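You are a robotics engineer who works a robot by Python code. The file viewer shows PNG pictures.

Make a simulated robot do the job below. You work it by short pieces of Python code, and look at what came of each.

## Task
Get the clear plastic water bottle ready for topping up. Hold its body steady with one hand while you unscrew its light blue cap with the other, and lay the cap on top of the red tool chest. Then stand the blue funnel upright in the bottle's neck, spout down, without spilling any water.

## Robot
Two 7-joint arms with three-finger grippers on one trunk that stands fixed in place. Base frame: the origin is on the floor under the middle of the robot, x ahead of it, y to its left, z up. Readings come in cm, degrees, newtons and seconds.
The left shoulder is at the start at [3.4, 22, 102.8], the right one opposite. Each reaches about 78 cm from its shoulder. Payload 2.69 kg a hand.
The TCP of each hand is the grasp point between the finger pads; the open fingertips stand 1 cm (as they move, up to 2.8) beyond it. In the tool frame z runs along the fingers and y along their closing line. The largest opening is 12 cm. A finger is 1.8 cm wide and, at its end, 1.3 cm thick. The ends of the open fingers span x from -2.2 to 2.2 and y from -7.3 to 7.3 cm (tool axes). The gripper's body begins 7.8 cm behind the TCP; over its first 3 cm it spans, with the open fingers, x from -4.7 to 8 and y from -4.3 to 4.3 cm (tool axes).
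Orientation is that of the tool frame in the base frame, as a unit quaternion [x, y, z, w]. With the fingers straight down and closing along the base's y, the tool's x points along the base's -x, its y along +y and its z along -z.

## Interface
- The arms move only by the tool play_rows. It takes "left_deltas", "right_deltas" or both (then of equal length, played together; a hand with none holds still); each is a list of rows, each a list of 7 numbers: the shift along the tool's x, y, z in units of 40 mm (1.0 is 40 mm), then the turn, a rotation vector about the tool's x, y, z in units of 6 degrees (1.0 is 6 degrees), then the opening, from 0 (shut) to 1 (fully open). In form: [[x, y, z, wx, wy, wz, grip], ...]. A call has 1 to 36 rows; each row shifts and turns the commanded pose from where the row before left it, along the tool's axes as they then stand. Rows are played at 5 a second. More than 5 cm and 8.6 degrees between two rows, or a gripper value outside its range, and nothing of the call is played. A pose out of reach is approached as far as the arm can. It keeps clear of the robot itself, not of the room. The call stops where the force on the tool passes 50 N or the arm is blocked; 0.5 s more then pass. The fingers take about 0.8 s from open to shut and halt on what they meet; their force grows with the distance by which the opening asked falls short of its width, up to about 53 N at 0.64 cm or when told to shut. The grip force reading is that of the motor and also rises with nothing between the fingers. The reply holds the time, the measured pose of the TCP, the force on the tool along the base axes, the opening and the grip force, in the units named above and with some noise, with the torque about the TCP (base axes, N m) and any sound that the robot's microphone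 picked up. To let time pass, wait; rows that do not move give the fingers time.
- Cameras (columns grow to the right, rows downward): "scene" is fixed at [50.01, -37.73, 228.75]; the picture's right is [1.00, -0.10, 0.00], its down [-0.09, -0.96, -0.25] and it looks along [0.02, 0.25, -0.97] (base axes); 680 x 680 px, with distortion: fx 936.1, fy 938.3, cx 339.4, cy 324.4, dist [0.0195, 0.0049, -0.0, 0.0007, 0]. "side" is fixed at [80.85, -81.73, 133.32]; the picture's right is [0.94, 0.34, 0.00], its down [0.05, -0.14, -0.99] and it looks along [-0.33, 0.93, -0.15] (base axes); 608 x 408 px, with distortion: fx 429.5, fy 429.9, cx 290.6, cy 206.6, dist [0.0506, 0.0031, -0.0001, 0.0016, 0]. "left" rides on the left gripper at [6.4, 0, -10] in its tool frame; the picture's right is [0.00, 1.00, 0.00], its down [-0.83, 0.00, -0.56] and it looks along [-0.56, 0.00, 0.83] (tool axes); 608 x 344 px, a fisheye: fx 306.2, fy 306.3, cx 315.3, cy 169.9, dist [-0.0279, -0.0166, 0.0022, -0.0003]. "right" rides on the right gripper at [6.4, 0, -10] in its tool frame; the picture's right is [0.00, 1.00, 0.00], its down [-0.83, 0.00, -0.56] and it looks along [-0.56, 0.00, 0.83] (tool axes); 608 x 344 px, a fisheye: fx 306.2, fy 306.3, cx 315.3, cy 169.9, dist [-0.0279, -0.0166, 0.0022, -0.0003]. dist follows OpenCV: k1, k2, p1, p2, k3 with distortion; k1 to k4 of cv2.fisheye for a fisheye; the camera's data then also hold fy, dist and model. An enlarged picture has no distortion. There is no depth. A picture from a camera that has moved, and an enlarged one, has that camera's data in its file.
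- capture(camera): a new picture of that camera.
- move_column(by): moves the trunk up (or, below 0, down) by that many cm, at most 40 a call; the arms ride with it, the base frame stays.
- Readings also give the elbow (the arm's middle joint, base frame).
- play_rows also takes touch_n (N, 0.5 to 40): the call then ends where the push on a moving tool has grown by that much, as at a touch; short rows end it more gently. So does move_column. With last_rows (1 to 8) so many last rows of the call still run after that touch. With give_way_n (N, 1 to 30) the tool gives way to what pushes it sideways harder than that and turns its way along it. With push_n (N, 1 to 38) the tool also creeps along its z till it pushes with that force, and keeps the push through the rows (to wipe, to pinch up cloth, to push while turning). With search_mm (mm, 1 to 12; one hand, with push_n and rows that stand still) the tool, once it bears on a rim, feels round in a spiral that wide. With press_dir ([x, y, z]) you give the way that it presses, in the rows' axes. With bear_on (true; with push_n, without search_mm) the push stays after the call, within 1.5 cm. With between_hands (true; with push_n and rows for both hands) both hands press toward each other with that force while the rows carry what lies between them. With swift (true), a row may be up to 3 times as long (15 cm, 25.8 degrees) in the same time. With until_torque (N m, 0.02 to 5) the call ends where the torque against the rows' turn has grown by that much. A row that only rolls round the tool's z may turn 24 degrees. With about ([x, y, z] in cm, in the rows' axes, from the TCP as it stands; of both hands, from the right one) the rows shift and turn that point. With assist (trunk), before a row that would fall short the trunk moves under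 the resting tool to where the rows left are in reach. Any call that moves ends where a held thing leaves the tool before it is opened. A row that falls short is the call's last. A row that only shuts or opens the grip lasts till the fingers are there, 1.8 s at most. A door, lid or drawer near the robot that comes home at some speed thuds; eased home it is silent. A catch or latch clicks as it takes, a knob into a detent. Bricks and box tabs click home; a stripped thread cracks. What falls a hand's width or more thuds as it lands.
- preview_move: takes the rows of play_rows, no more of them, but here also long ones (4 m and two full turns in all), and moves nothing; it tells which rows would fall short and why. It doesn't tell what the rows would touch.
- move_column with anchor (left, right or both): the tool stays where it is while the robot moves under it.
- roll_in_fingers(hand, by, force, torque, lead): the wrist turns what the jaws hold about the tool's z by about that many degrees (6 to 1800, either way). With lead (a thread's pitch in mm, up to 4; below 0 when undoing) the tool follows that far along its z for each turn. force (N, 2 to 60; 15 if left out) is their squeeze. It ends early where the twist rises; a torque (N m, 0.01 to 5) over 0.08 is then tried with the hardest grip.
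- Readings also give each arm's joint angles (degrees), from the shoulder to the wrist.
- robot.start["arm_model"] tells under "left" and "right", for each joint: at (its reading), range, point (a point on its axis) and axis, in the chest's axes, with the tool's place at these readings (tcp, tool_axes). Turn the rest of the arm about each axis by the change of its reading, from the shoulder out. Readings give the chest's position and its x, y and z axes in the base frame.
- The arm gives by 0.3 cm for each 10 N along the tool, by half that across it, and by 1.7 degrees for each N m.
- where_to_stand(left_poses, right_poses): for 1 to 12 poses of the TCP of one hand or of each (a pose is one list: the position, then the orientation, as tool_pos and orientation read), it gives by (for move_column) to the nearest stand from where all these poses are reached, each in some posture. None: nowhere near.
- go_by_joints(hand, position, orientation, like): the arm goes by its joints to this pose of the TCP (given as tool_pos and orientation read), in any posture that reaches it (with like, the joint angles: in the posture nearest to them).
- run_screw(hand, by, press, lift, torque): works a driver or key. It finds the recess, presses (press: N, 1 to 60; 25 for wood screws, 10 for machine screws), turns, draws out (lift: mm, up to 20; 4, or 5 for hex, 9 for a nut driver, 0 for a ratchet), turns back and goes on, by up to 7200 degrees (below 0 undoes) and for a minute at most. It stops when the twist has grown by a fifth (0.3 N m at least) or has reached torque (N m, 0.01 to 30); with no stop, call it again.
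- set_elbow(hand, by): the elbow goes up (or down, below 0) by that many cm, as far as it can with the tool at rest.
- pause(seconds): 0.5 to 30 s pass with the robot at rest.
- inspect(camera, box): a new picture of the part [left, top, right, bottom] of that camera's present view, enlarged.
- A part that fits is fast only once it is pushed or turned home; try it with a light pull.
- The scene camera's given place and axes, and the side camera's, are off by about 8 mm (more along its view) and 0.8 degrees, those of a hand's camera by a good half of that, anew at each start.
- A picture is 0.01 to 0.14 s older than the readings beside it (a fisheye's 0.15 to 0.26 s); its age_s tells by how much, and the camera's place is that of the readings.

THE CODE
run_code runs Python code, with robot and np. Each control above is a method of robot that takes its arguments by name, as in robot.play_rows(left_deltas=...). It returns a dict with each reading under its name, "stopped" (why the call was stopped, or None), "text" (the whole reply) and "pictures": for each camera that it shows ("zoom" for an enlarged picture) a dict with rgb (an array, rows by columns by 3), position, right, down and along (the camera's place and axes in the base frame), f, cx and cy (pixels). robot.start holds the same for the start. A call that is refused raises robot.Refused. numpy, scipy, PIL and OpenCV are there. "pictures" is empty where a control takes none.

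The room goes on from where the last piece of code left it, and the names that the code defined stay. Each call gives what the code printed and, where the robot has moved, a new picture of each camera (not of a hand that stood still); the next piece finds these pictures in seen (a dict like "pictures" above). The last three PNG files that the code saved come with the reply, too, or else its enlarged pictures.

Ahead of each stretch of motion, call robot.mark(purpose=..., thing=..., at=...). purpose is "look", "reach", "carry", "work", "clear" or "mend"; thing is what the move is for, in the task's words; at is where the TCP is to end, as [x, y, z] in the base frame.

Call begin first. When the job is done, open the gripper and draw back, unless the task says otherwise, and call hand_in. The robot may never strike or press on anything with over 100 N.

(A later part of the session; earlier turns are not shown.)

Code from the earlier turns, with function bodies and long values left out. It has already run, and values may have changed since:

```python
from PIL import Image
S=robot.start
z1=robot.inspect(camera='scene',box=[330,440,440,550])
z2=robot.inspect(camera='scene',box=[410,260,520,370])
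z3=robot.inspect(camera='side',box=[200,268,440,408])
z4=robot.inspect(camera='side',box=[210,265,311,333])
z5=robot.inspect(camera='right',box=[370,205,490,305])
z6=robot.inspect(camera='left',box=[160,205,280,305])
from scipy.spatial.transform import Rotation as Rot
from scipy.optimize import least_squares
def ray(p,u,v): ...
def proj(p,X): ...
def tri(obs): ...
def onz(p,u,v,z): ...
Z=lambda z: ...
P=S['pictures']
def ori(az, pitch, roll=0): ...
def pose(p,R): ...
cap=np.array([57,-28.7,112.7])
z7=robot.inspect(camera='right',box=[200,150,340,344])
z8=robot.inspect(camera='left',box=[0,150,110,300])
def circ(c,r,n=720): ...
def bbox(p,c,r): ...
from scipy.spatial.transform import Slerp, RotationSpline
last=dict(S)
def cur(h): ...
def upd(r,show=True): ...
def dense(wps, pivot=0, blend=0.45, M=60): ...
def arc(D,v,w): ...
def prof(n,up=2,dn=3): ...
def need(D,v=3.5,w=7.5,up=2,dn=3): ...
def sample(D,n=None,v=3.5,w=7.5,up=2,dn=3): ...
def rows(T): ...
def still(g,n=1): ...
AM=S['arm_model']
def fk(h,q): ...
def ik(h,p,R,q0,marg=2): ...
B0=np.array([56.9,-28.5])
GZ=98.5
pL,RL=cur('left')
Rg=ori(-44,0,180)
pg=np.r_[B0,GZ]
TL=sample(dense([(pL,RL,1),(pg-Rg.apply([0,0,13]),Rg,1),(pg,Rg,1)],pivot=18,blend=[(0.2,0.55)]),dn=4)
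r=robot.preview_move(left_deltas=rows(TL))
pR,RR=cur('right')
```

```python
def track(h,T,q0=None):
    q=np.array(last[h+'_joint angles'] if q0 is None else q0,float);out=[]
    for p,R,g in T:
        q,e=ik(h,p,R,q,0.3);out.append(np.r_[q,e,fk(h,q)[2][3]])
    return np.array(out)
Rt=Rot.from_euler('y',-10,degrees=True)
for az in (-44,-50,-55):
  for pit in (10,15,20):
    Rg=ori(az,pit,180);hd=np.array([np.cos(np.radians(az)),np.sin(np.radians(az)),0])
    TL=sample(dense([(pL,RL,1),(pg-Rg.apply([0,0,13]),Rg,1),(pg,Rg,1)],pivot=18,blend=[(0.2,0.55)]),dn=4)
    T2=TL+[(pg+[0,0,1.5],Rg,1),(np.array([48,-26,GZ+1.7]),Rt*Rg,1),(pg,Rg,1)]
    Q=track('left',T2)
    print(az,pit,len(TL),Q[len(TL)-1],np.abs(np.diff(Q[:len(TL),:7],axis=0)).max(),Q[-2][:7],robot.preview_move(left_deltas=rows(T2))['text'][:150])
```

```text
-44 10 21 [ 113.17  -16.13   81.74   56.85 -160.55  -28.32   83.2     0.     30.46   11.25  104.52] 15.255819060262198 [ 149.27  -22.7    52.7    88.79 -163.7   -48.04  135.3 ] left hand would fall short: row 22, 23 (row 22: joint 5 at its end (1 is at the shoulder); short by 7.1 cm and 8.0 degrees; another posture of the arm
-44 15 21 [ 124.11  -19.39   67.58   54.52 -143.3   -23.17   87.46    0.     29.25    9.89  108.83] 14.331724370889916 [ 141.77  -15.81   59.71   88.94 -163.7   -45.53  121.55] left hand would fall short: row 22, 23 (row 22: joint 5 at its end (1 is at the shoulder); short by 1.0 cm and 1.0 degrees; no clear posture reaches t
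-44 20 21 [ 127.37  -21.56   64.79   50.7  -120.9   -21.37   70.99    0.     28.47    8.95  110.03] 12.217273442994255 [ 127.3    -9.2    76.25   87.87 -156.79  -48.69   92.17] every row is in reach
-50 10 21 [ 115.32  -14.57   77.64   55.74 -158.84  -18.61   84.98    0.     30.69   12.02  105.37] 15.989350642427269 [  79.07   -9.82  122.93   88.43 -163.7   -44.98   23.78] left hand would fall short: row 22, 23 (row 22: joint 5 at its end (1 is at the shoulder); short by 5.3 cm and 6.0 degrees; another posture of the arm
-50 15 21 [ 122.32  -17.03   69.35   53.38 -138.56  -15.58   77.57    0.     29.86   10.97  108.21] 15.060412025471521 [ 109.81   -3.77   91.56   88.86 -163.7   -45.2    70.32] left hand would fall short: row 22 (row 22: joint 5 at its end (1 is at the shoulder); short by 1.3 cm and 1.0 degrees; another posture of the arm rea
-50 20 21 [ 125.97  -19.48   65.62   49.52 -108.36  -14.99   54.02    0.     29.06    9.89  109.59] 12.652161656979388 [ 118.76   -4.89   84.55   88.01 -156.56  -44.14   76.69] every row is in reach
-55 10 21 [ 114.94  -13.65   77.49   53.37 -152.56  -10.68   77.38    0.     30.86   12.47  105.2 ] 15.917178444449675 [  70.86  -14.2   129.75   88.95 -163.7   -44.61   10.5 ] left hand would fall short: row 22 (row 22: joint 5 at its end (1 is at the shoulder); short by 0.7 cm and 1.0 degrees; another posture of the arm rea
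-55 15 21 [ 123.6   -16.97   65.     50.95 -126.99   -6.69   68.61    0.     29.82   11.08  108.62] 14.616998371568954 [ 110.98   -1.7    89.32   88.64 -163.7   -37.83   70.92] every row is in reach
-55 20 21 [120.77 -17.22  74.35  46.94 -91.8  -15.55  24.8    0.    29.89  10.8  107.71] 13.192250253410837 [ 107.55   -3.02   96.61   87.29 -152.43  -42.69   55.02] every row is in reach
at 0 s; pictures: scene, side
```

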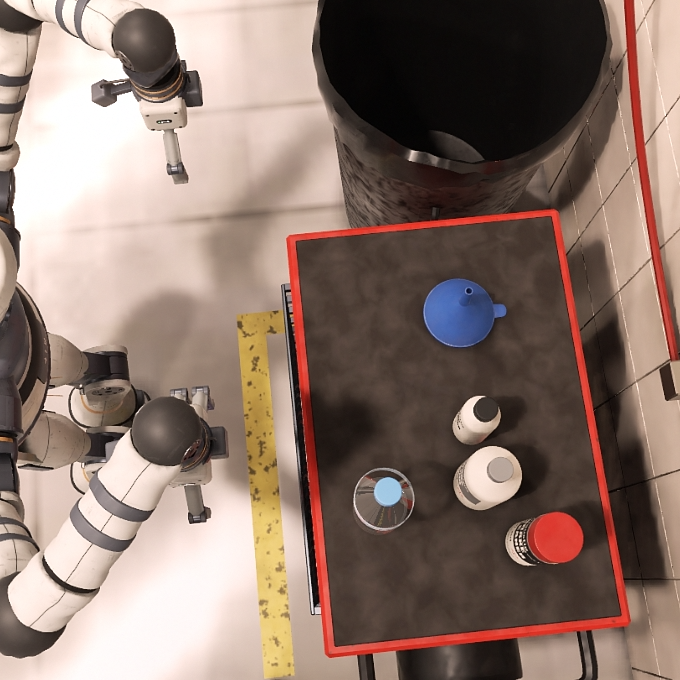

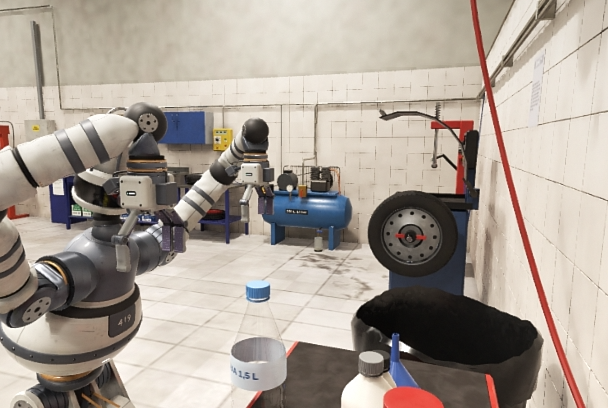

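```python
GZ=97.5;pg=np.r_[B0,GZ];Rg=ori(-48,20,180)
DL=dense([(pL,RL,1),(pg-Rg.apply([0,0,13]),Rg,1),(pg,Rg,1)],pivot=18,blend=[(0.2,0.45)])
hold=np.array([47.5,-26,GZ+1.8]);axB=Rt.apply([0,0,1])
Rhold=Rt*Rot.from_euler('z',-14,degrees=True)*Rg
capH=hold+axB*(113.4-GZ)
Rpre=Rt*ori(0,90,180)*Rot.from_euler('z',135,degrees=True);ppre=capH+axB*4.4
DR=dense([(pR,RR,1),(ppre,Rpre,0.55)])
n=max(need(DL,dn=4),need(DR,dn=4))
TL=sample(DL,n,dn=4);TR=sample(DR,n,dn=4)
pv=robot.preview_move(left_deltas=rows(TL+[(hold,Rhold,1)]),right_deltas=rows(TR+[TR[-1]]));print(n,pv['text'])
# lateral offset of the bottle in the tool frame on the way in
for p,R,g in TL[-9:]: print(R.inv().apply(np.r_[B0,p[2]]-p))
if pv['text'].startswith('every'):
    robot.mark(purpose='reach',thing="clear plastic water bottle's body",at=[float(x) for x in pg])
    upd(robot.play_rows(left_deltas=rows(TL),right_deltas=rows(TR)))
```

```text
22 every row is in reach
[-7.89 -5.64 14.41]
[-6.03 -3.15 12.8 ]
[-4.39 -1.28 10.68]
[-3.04 -0.21  8.17]
[-1.99 -0.    5.46]
[-1.19  0.    3.27]
[-0.6  -0.    1.64]
[-0.2   0.    0.55]
[0. 0. 0.]
time: 4.9
left_tool_pos: [56.9, -28.59, 97.41]
left_orientation: [0.334, 0.75, -0.23, 0.523]
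left_force: [0.3, 0.3, 0.0]
left_wrist_torque: [-0.03, 0.01, 0.03]
left_finger_gap: 11.98
left_finger_force: 0.0
left_joint angles: [124.6, -19.7, 66.9, 50.5, -117.7, -18.0, 61.9]
left_elbow: [29.27, 9.62, 108.64]
right_tool_pos: [44.21, -26.18, 119.26]
right_orientation: [0.92, 0.383, 0.08, 0.031]
right_force: [-0.2, 0.3, 0.6]
right_wrist_torque: [-0.01, -0.04, -0.02]
right_finger_gap: 6.76
right_finger_force: 0.0
right_joint angles: [169.8, 23.4, 50.8, 49.4, -46.5, -110.0, 152.4]
right_elbow: [18.45, -31.64, 125.93]
left joints allow a turn about the tool's z of: [10.0, -150.0]
right joints allow a turn about the tool's z of: [20.0, -330.0]
trunk travel left (down, up): [-39.3, 4.5]
chest position: [1.55, 0.05, 103.41]
chest axes: [[0.9458, 0.0, -0.3246], [0.0, 1.0, 0.0], [0.3246, 0.0, 0.9458]]
at 5 s; pictures: scene, right, left, side
```

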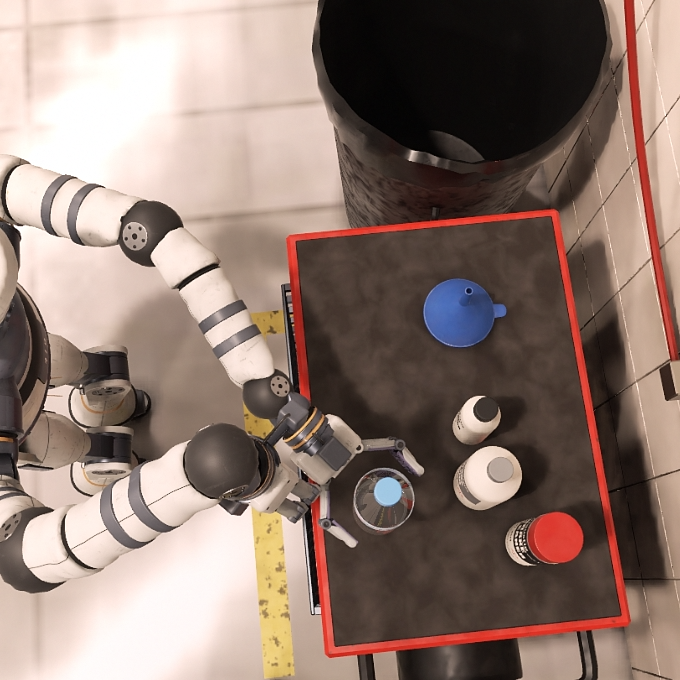

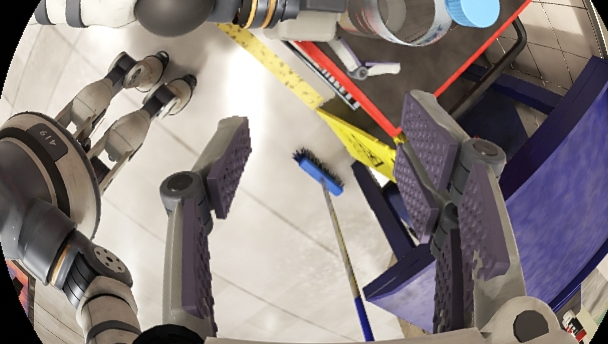

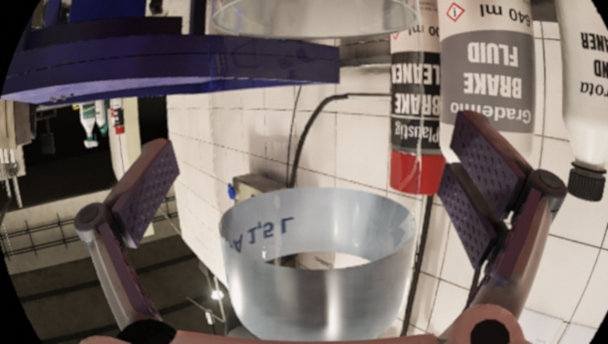

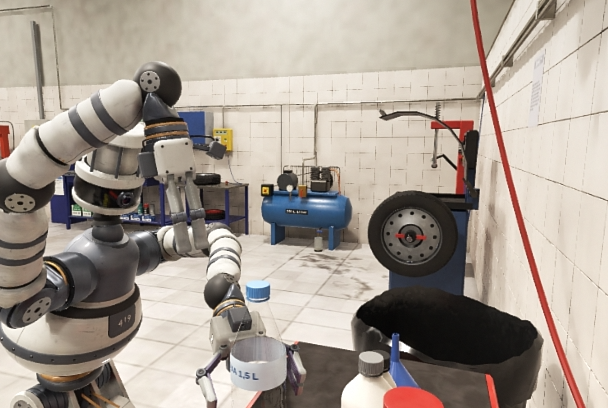

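```python
P1=dict(seen)
print(bbox(P1['left'],[56.9,-28.5,99.3],4.05))
print(tri([(P1['right'],477,8),(Z(z4),289,117),(Z(z1),361,313)]))
robot.mark(purpose='reach',thing="clear plastic water bottle's body",at=[float(x) for x in pg])
gL=0.63
upd(robot.play_rows(left_deltas=still(gL,2)))
zz=robot.inspect(camera='scene',box=[310,425,440,555])
```

```text
[213.26 184.11 414.97 263.51]
(array([ 57.  , -28.74, 113.41]), array([0.21, 0.07, 0.26]))
time: 6.5
left_tool_pos: [56.96, -28.4, 97.44]
left_orientation: [0.333, 0.748, -0.232, 0.525]
left_force: [0.6, -0.1, 1.2]
left_mean force: [0.35, 0.3, 0.85]
left_wrist_torque: [0.02, 0.05, -0.01]
left_finger_gap: 7.31
left_finger_force: 0.1
left_joint angles: [124.5, -19.5, 67.1, 50.8, -119.2, -18.1, 63.1]
left_elbow: [29.69, 9.94, 108.79]
right_tool_pos: [44.18, -26.15, 119.29]
right_orientation: [0.919, 0.384, 0.08, 0.031]
right_force: [-0.6, 0.3, -0.1]
right_mean force: [0.03, -0.1, -0.01]
right_wrist_torque: [0.0, -0.02, -0.01]
right_finger_gap: 6.76
right_finger_force: 0.0
right_joint angles: [169.8, 23.5, 50.9, 49.5, -46.5, -109.9, 152.3]
right_elbow: [18.65, -31.44, 126.17]
left joints allow a turn about the tool's z of: [10.0, -150.0]
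trunk travel left (down, up): [-39.3, 4.5]
chest position: [1.52, 0.07, 103.42]
chest axes: [[0.946, -0.0001, -0.3242], [0.0, 1.0, -0.0002], [0.3242, 0.0002, 0.946]]
at 7 s; pictures: scene, left, side, 085_zoom.png
```

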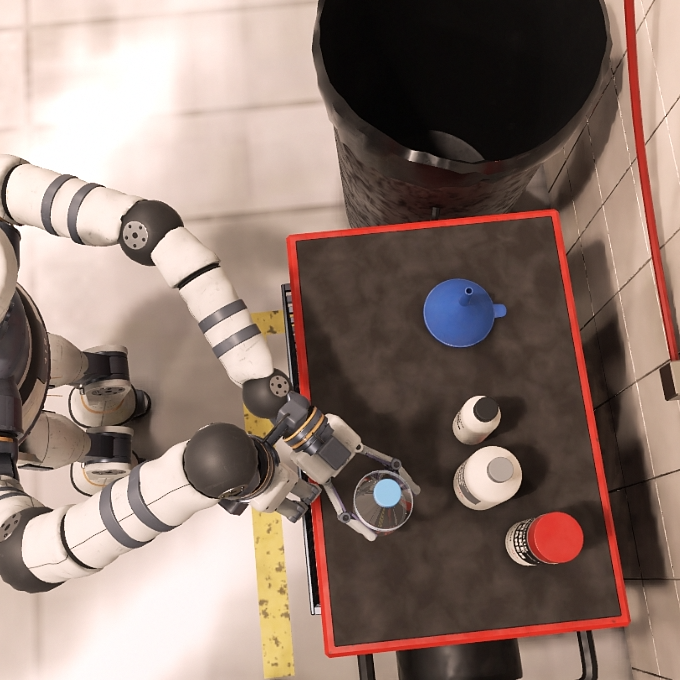

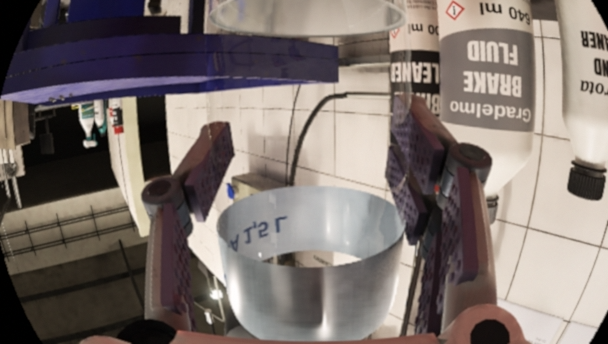

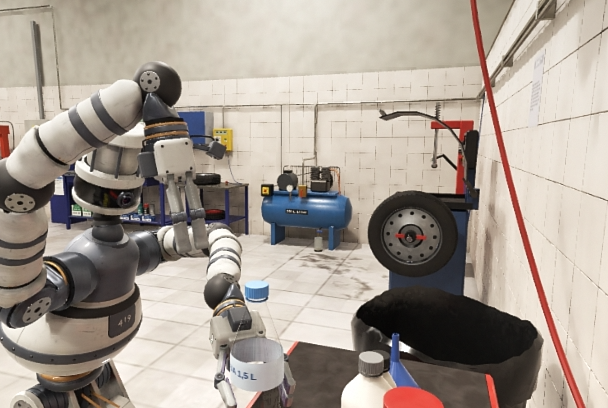

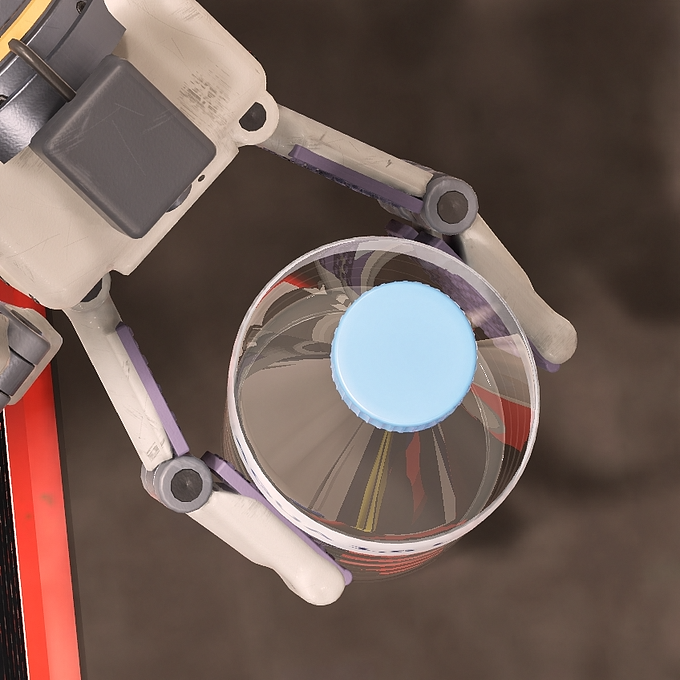

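```python
a=robot.inspect(camera='scene',box=[330,440,440,550])
b=robot.inspect(camera='side',box=[200,268,440,408])
c=robot.capture(camera='left')
print(c['text'])
Image.fromarray(np.hstack([Z(z1)['rgb'],Z(a)['rgb']])).save('cmp1.png')
Image.fromarray(np.hstack([Z(z3)['rgb'][:,:320],Z(b)['rgb'][:,:320]])).resize((1280,820),Image.LANCZOS).save('cmp2.png')
Image.fromarray(np.vstack([P1['left']['rgb'],c['pictures']['left']['rgb']])).resize((1216,1376),Image.LANCZOS).save('cmp3.png')
```

```text
taken
at 7 s; pictures: cmp1.png, cmp2.png, cmp3.png
```

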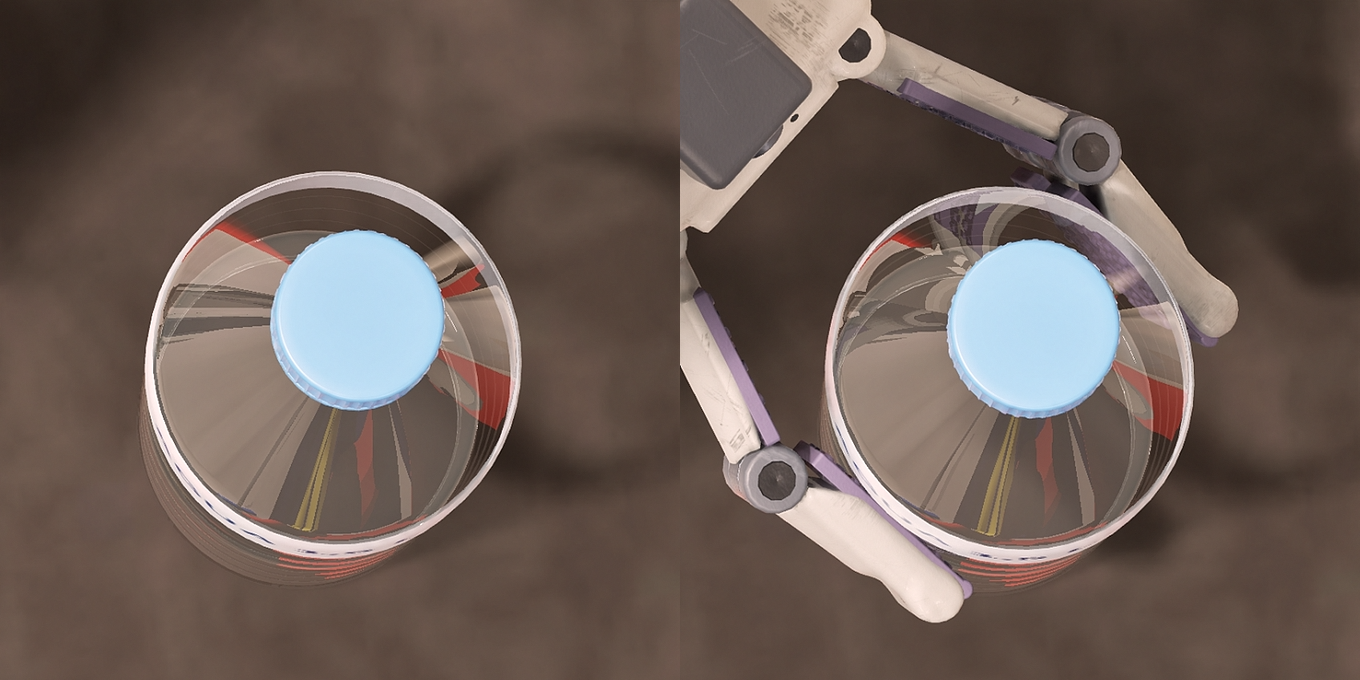

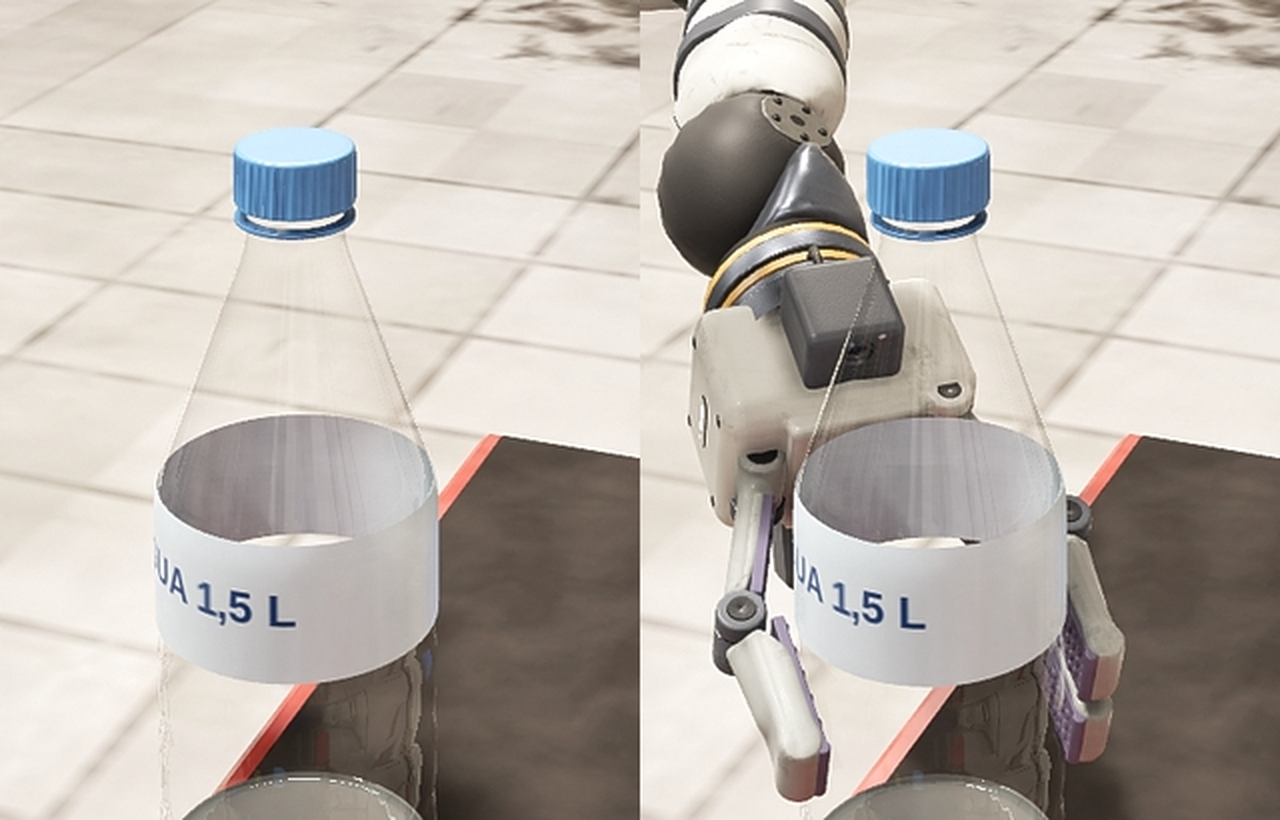

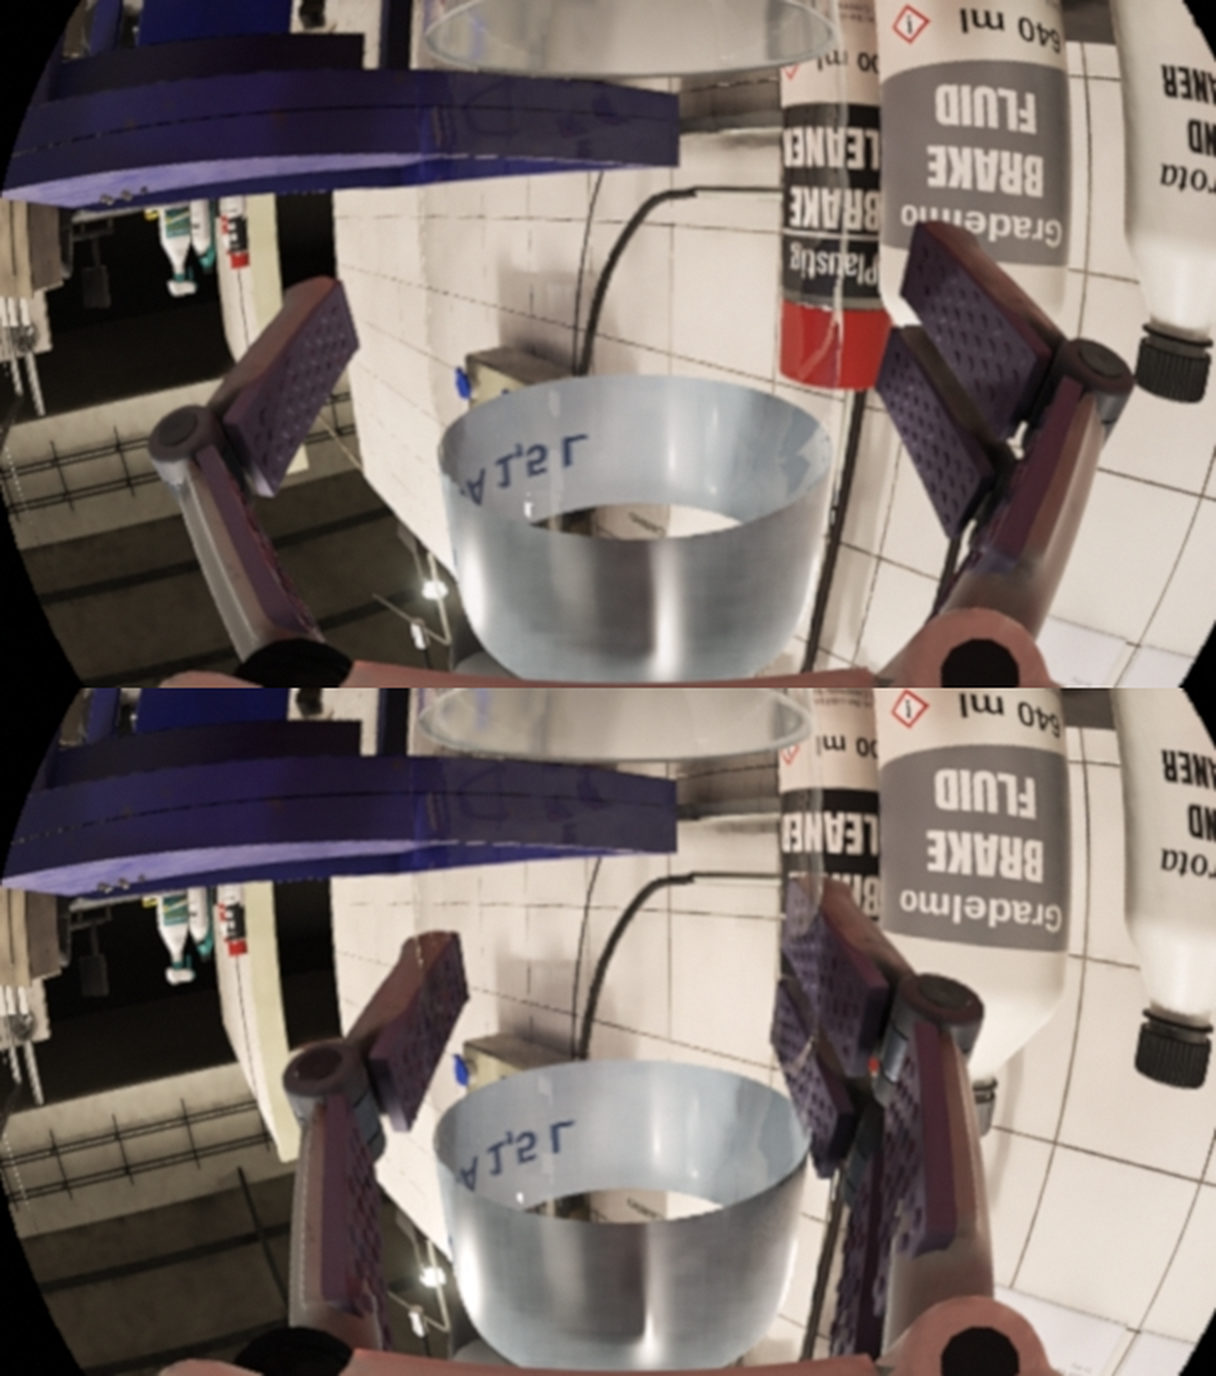

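```python
def brief(r,hs=('left','right')):
    upd(r,False);print('t',r.get('time'),'stopped',r['stopped'])
    known=('tool_pos','orientation','force','mean force','wrist_torque','finger_gap','finger_force','joint angles')
    for h in hs: print(' ',h,*[f"{k}={r[h+'_'+k]}" for k in known if h+'_'+k in r])
    for k,v in r.items():
        if k not in('time','stopped','text','pictures','chest axes','chest position','trunk travel left (down, up)') and not k.startswith(('left_','right_')): print('  *',k,v)
    return r
brief(robot.pause(seconds=0.6),['left'])
```

```text
t 7.2 stopped None
  left tool_pos=[57.02, -28.46, 97.37] orientation=[0.334, 0.749, -0.231, 0.524] force=[0.6, 0.9, 0.6] mean force=[0.26, -0.32, 0.25] wrist_torque=[0.06, 0.0, -0.02] finger_gap=7.66 finger_force=2.9 joint angles=[124.5, -19.6, 67.0, 50.6, -118.7, -18.0, 62.7]
at 7 s; pictures: scene, side
```

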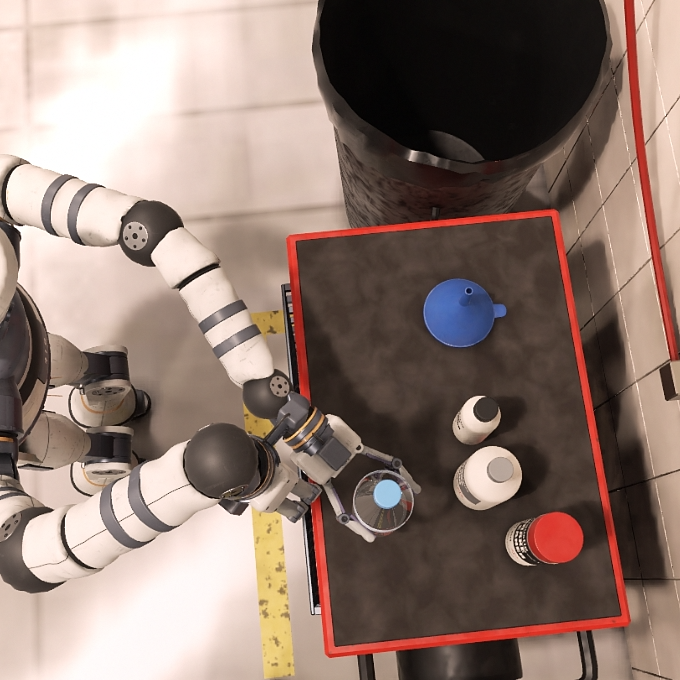

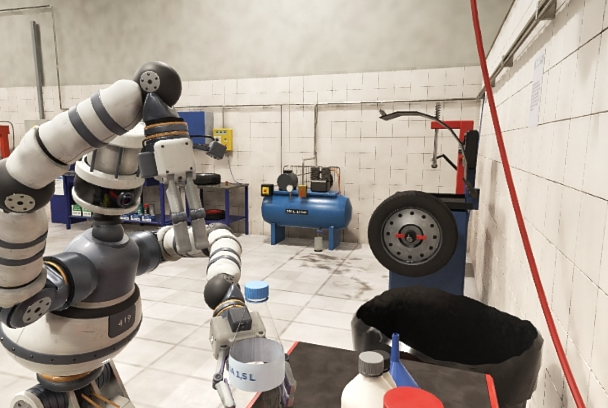

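```python
gL=0.585
brief(robot.play_rows(left_deltas=still(gL,4)),['left'])
b=robot.inspect(camera='side',box=[200,268,440,408])
```

```text
t 8.3 stopped None
  left tool_pos=[57.0, -28.44, 97.39] orientation=[0.334, 0.748, -0.232, 0.525] force=[-1.1, 0.7, 0.1] mean force=[-0.42, 0.61, 0.37] wrist_torque=[-0.06, -0.01, 0.05] finger_gap=7.37 finger_force=23.4 joint angles=[124.5, -19.5, 67.1, 50.8, -119.2, -18.2, 63.1]
  * left joints allow a turn about the tool's z of [10.0, -150.0]
at 8 s; pictures: scene, left, side, 093_zoom.png
```

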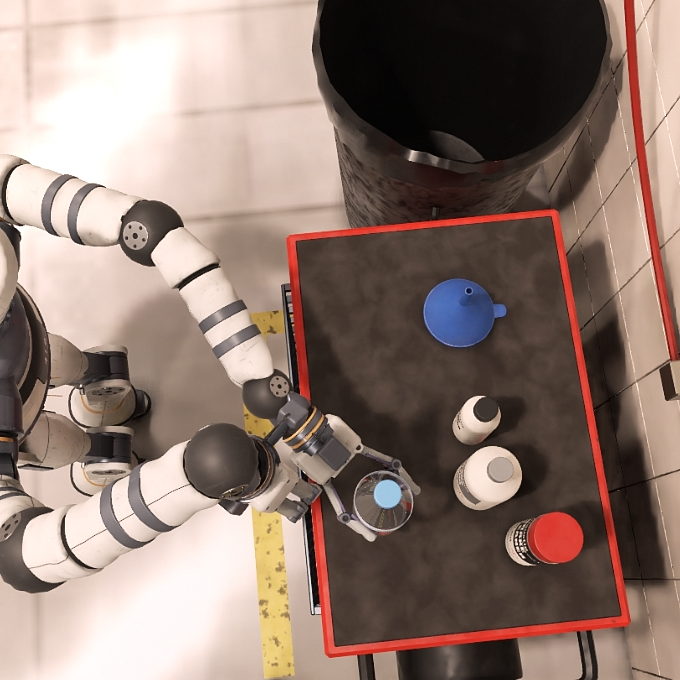

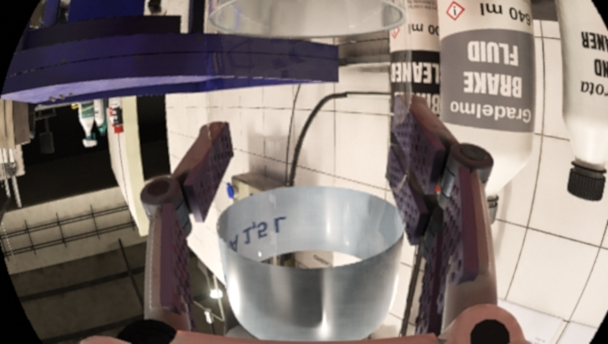

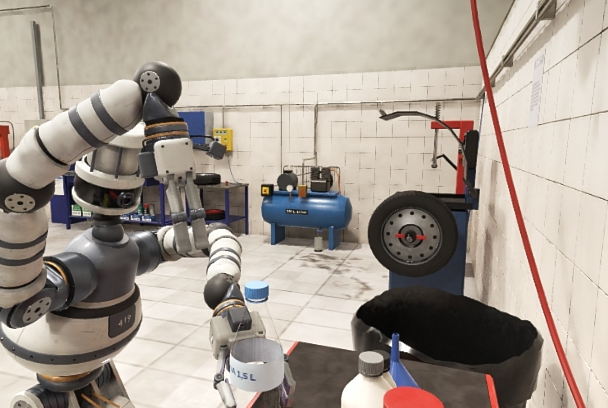

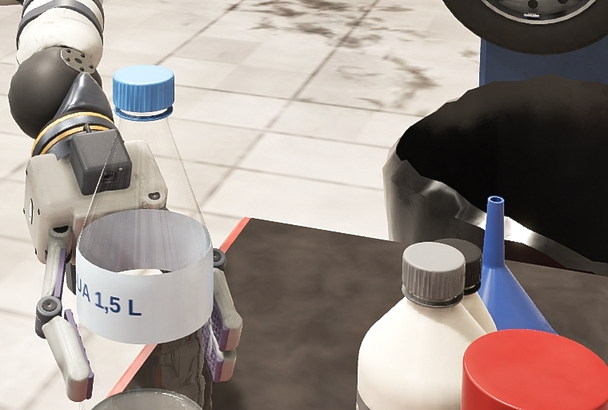

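```python
pL0,RL0=cur('left')
TL=sample(dense([(pL0,RL0,gL),(pL0+[0,0,1.6],RL0,gL),(hold,Rhold,gL)],blend=[(0.5,0.3)]),v=1.8,w=3,up=3,dn=4)
pv=robot.preview_move(left_deltas=rows(TL));print(len(TL),pv['text'])
if pv['text'].startswith('every'):
    robot.mark(purpose='carry',thing="clear plastic water bottle, into the other hand's reach",at=[float(x) for x in hold])
    brief(robot.play_rows(left_deltas=rows(TL)))
    za=robot.inspect(camera='side',box=[130,190,310,320])
    zb=robot.inspect(camera='right',box=[220,50,420,220])
```

```text
11 every row is in reach
t 10.9 stopped None
  left tool_pos=[47.51, -25.89, 99.39] orientation=[0.446, 0.656, -0.255, 0.553] force=[0.7, 0.2, 3.3] wrist_torque=[-0.01, -0.17, 0.03] finger_gap=7.49 finger_force=29.1 joint angles=[122.8, -1.3, 78.9, 87.0, -152.4, -26.4, 73.5]
  right tool_pos=[44.21, -26.16, 119.27] orientation=[0.919, 0.384, 0.08, 0.031] force=[1.0, -0.8, -0.1] wrist_torque=[0.04, -0.01, -0.02] finger_gap=6.76 finger_force=0.1 joint angles=[169.8, 23.5, 50.9, 49.5, -46.5, -109.9, 152.3]
  * left joints allow a turn about the tool's z of [270.0, -180.0]
at 11 s; pictures: scene, left, side, 097_zoom.png, 098_zoom.png
```

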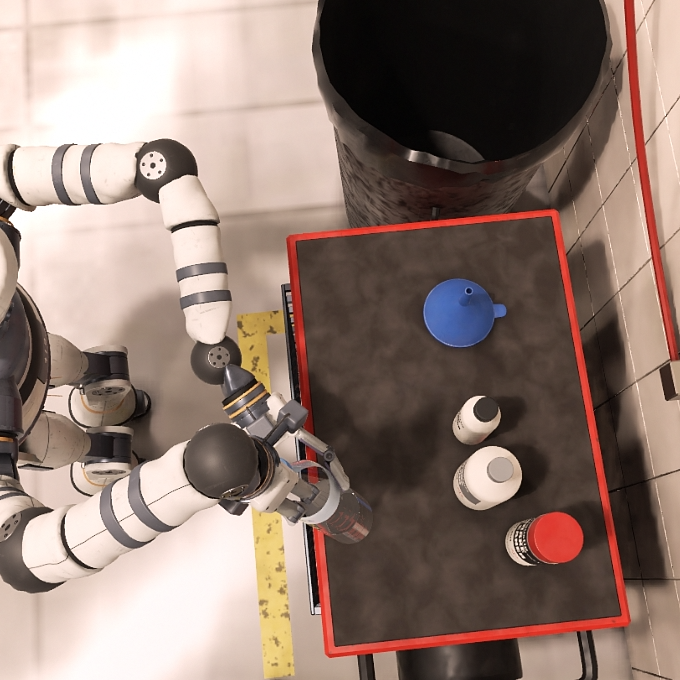

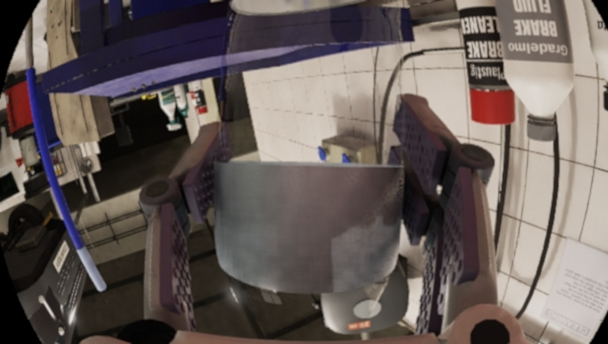

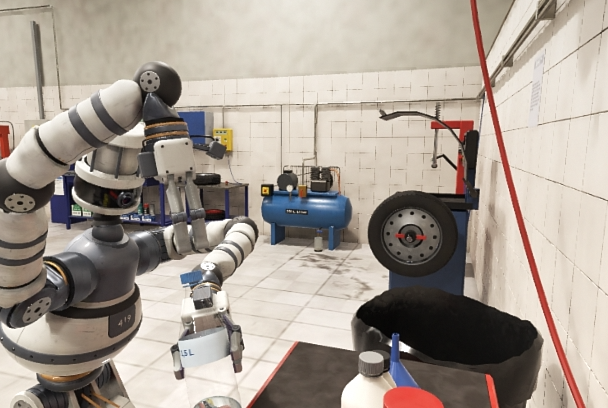

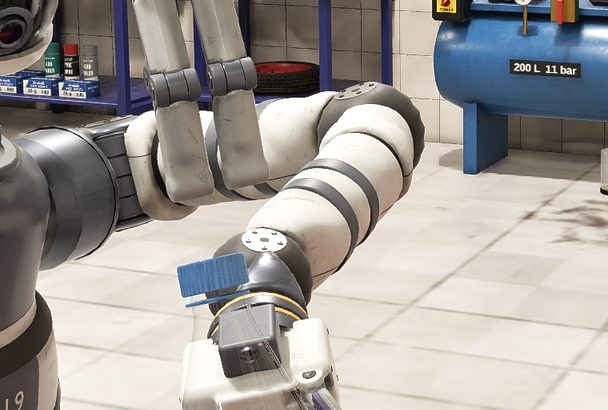

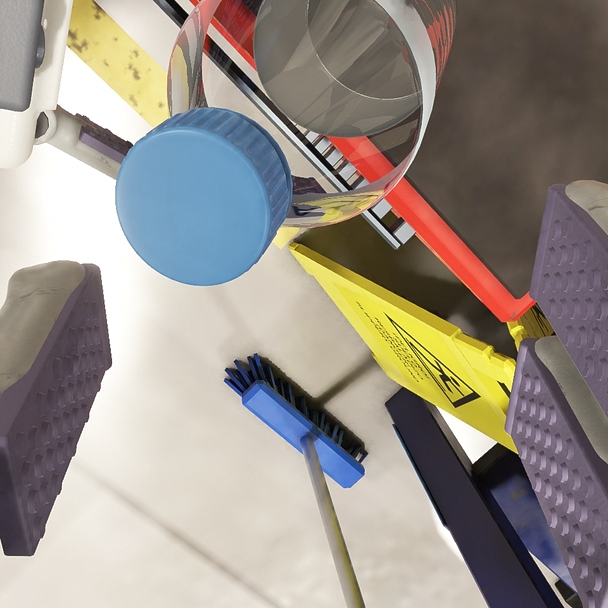

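```python
zc=robot.inspect(camera='scene',box=[270,440,390,560])
zd=robot.inspect(camera='right',box=[230,0,410,150])
ze=robot.inspect(camera='side',box=[130,255,330,408])
print('cap top',tri([(Z(za),211,260),(Z(zb),193,206)]))
for z in (zc,zd,ze): print({k:(v if k!='rgb' else v.shape) for k,v in Z(z).items()})
```

```text
cap top (array([ 43.87, -24.61, 112.51]), array([0.31, 0.31]))
{'position': array([ 50.01, -37.73, 228.75]), 'right': array([ 1. , -0.1,  0. ]), 'down': array([-0.09, -0.96, -0.25]), 'along': array([ 0.02,  0.25, -0.97]), 'f': 5307.9, 'cx': 393.2, 'cy': -652.4, 'age_s': 0.119, 'rgb': (680, 680, 3)}
{'position': array([ 46.81, -21.61, 129.98]), 'right': array([ 0.7 , -0.7 ,  0.12]), 'down': array([-0.67, -0.59,  0.44]), 'along': array([-0.24, -0.39, -0.89]), 'f': 878.0, 'cx': 286.5, 'cy': 620.4, 'age_s': 0.171, 'rgb': (608, 608, 3)}
{'position': array([ 80.85, -81.73, 133.32]), 'right': array([0.94, 0.34, 0.  ]), 'down': array([ 0.05, -0.14, -0.99]), 'along': array([-0.33,  0.93, -0.15]), 'f': 1165.9, 'cx': 467.3, 'cy': -130.6, 'age_s': 0.13, 'rgb': (410, 608, 3)}
at 11 s; pictures: 100_zoom.png, 101_zoom.png, 102_zoom.png
```

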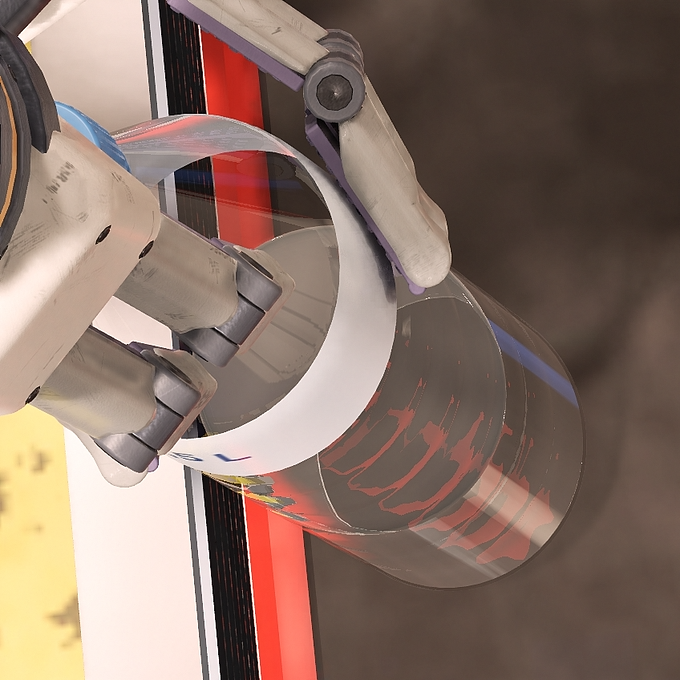

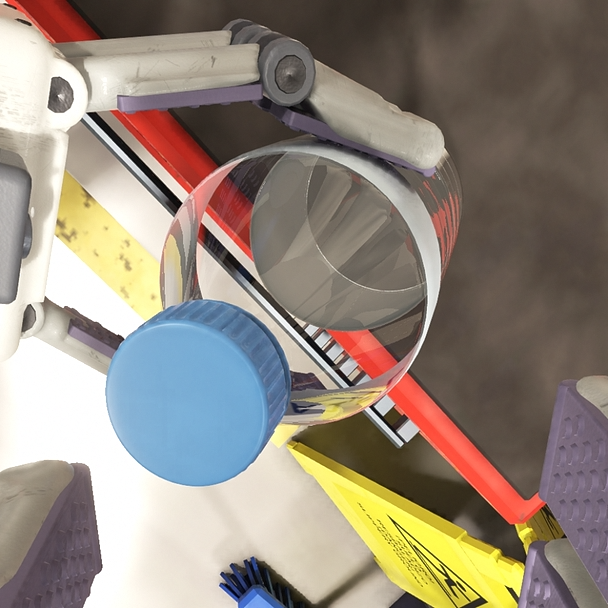

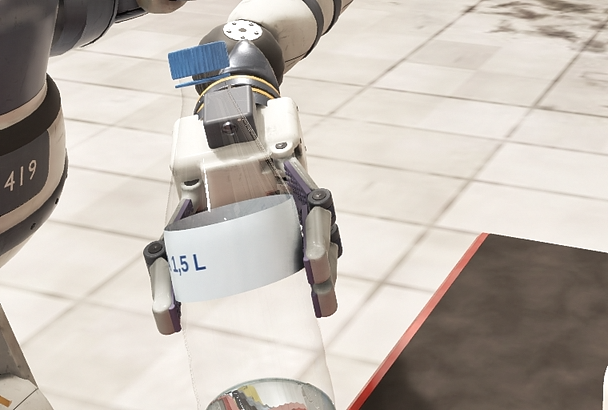

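```python
brief(robot.pause(seconds=0.5),['left'])
zd2=robot.inspect(camera='right',box=[230,0,410,150])
ze2=robot.inspect(camera='side',box=[130,255,330,408])
zc2=robot.inspect(camera='scene',box=[270,440,390,560])
```

```text
t 11.4 stopped None
  left tool_pos=[47.51, -25.89, 99.39] orientation=[0.446, 0.656, -0.254, 0.553] force=[-0.4, 0.7, 2.6] mean force=[0.61, 0.42, 2.71] wrist_torque=[-0.02, -0.12, 0.05] finger_gap=7.49 finger_force=29.5 joint angles=[122.8, -1.3, 78.9, 87.1, -152.4, -26.4, 73.5]
at 11 s; pictures: scene, side, 104_zoom.png, 105_zoom.png, 106_zoom.png
```

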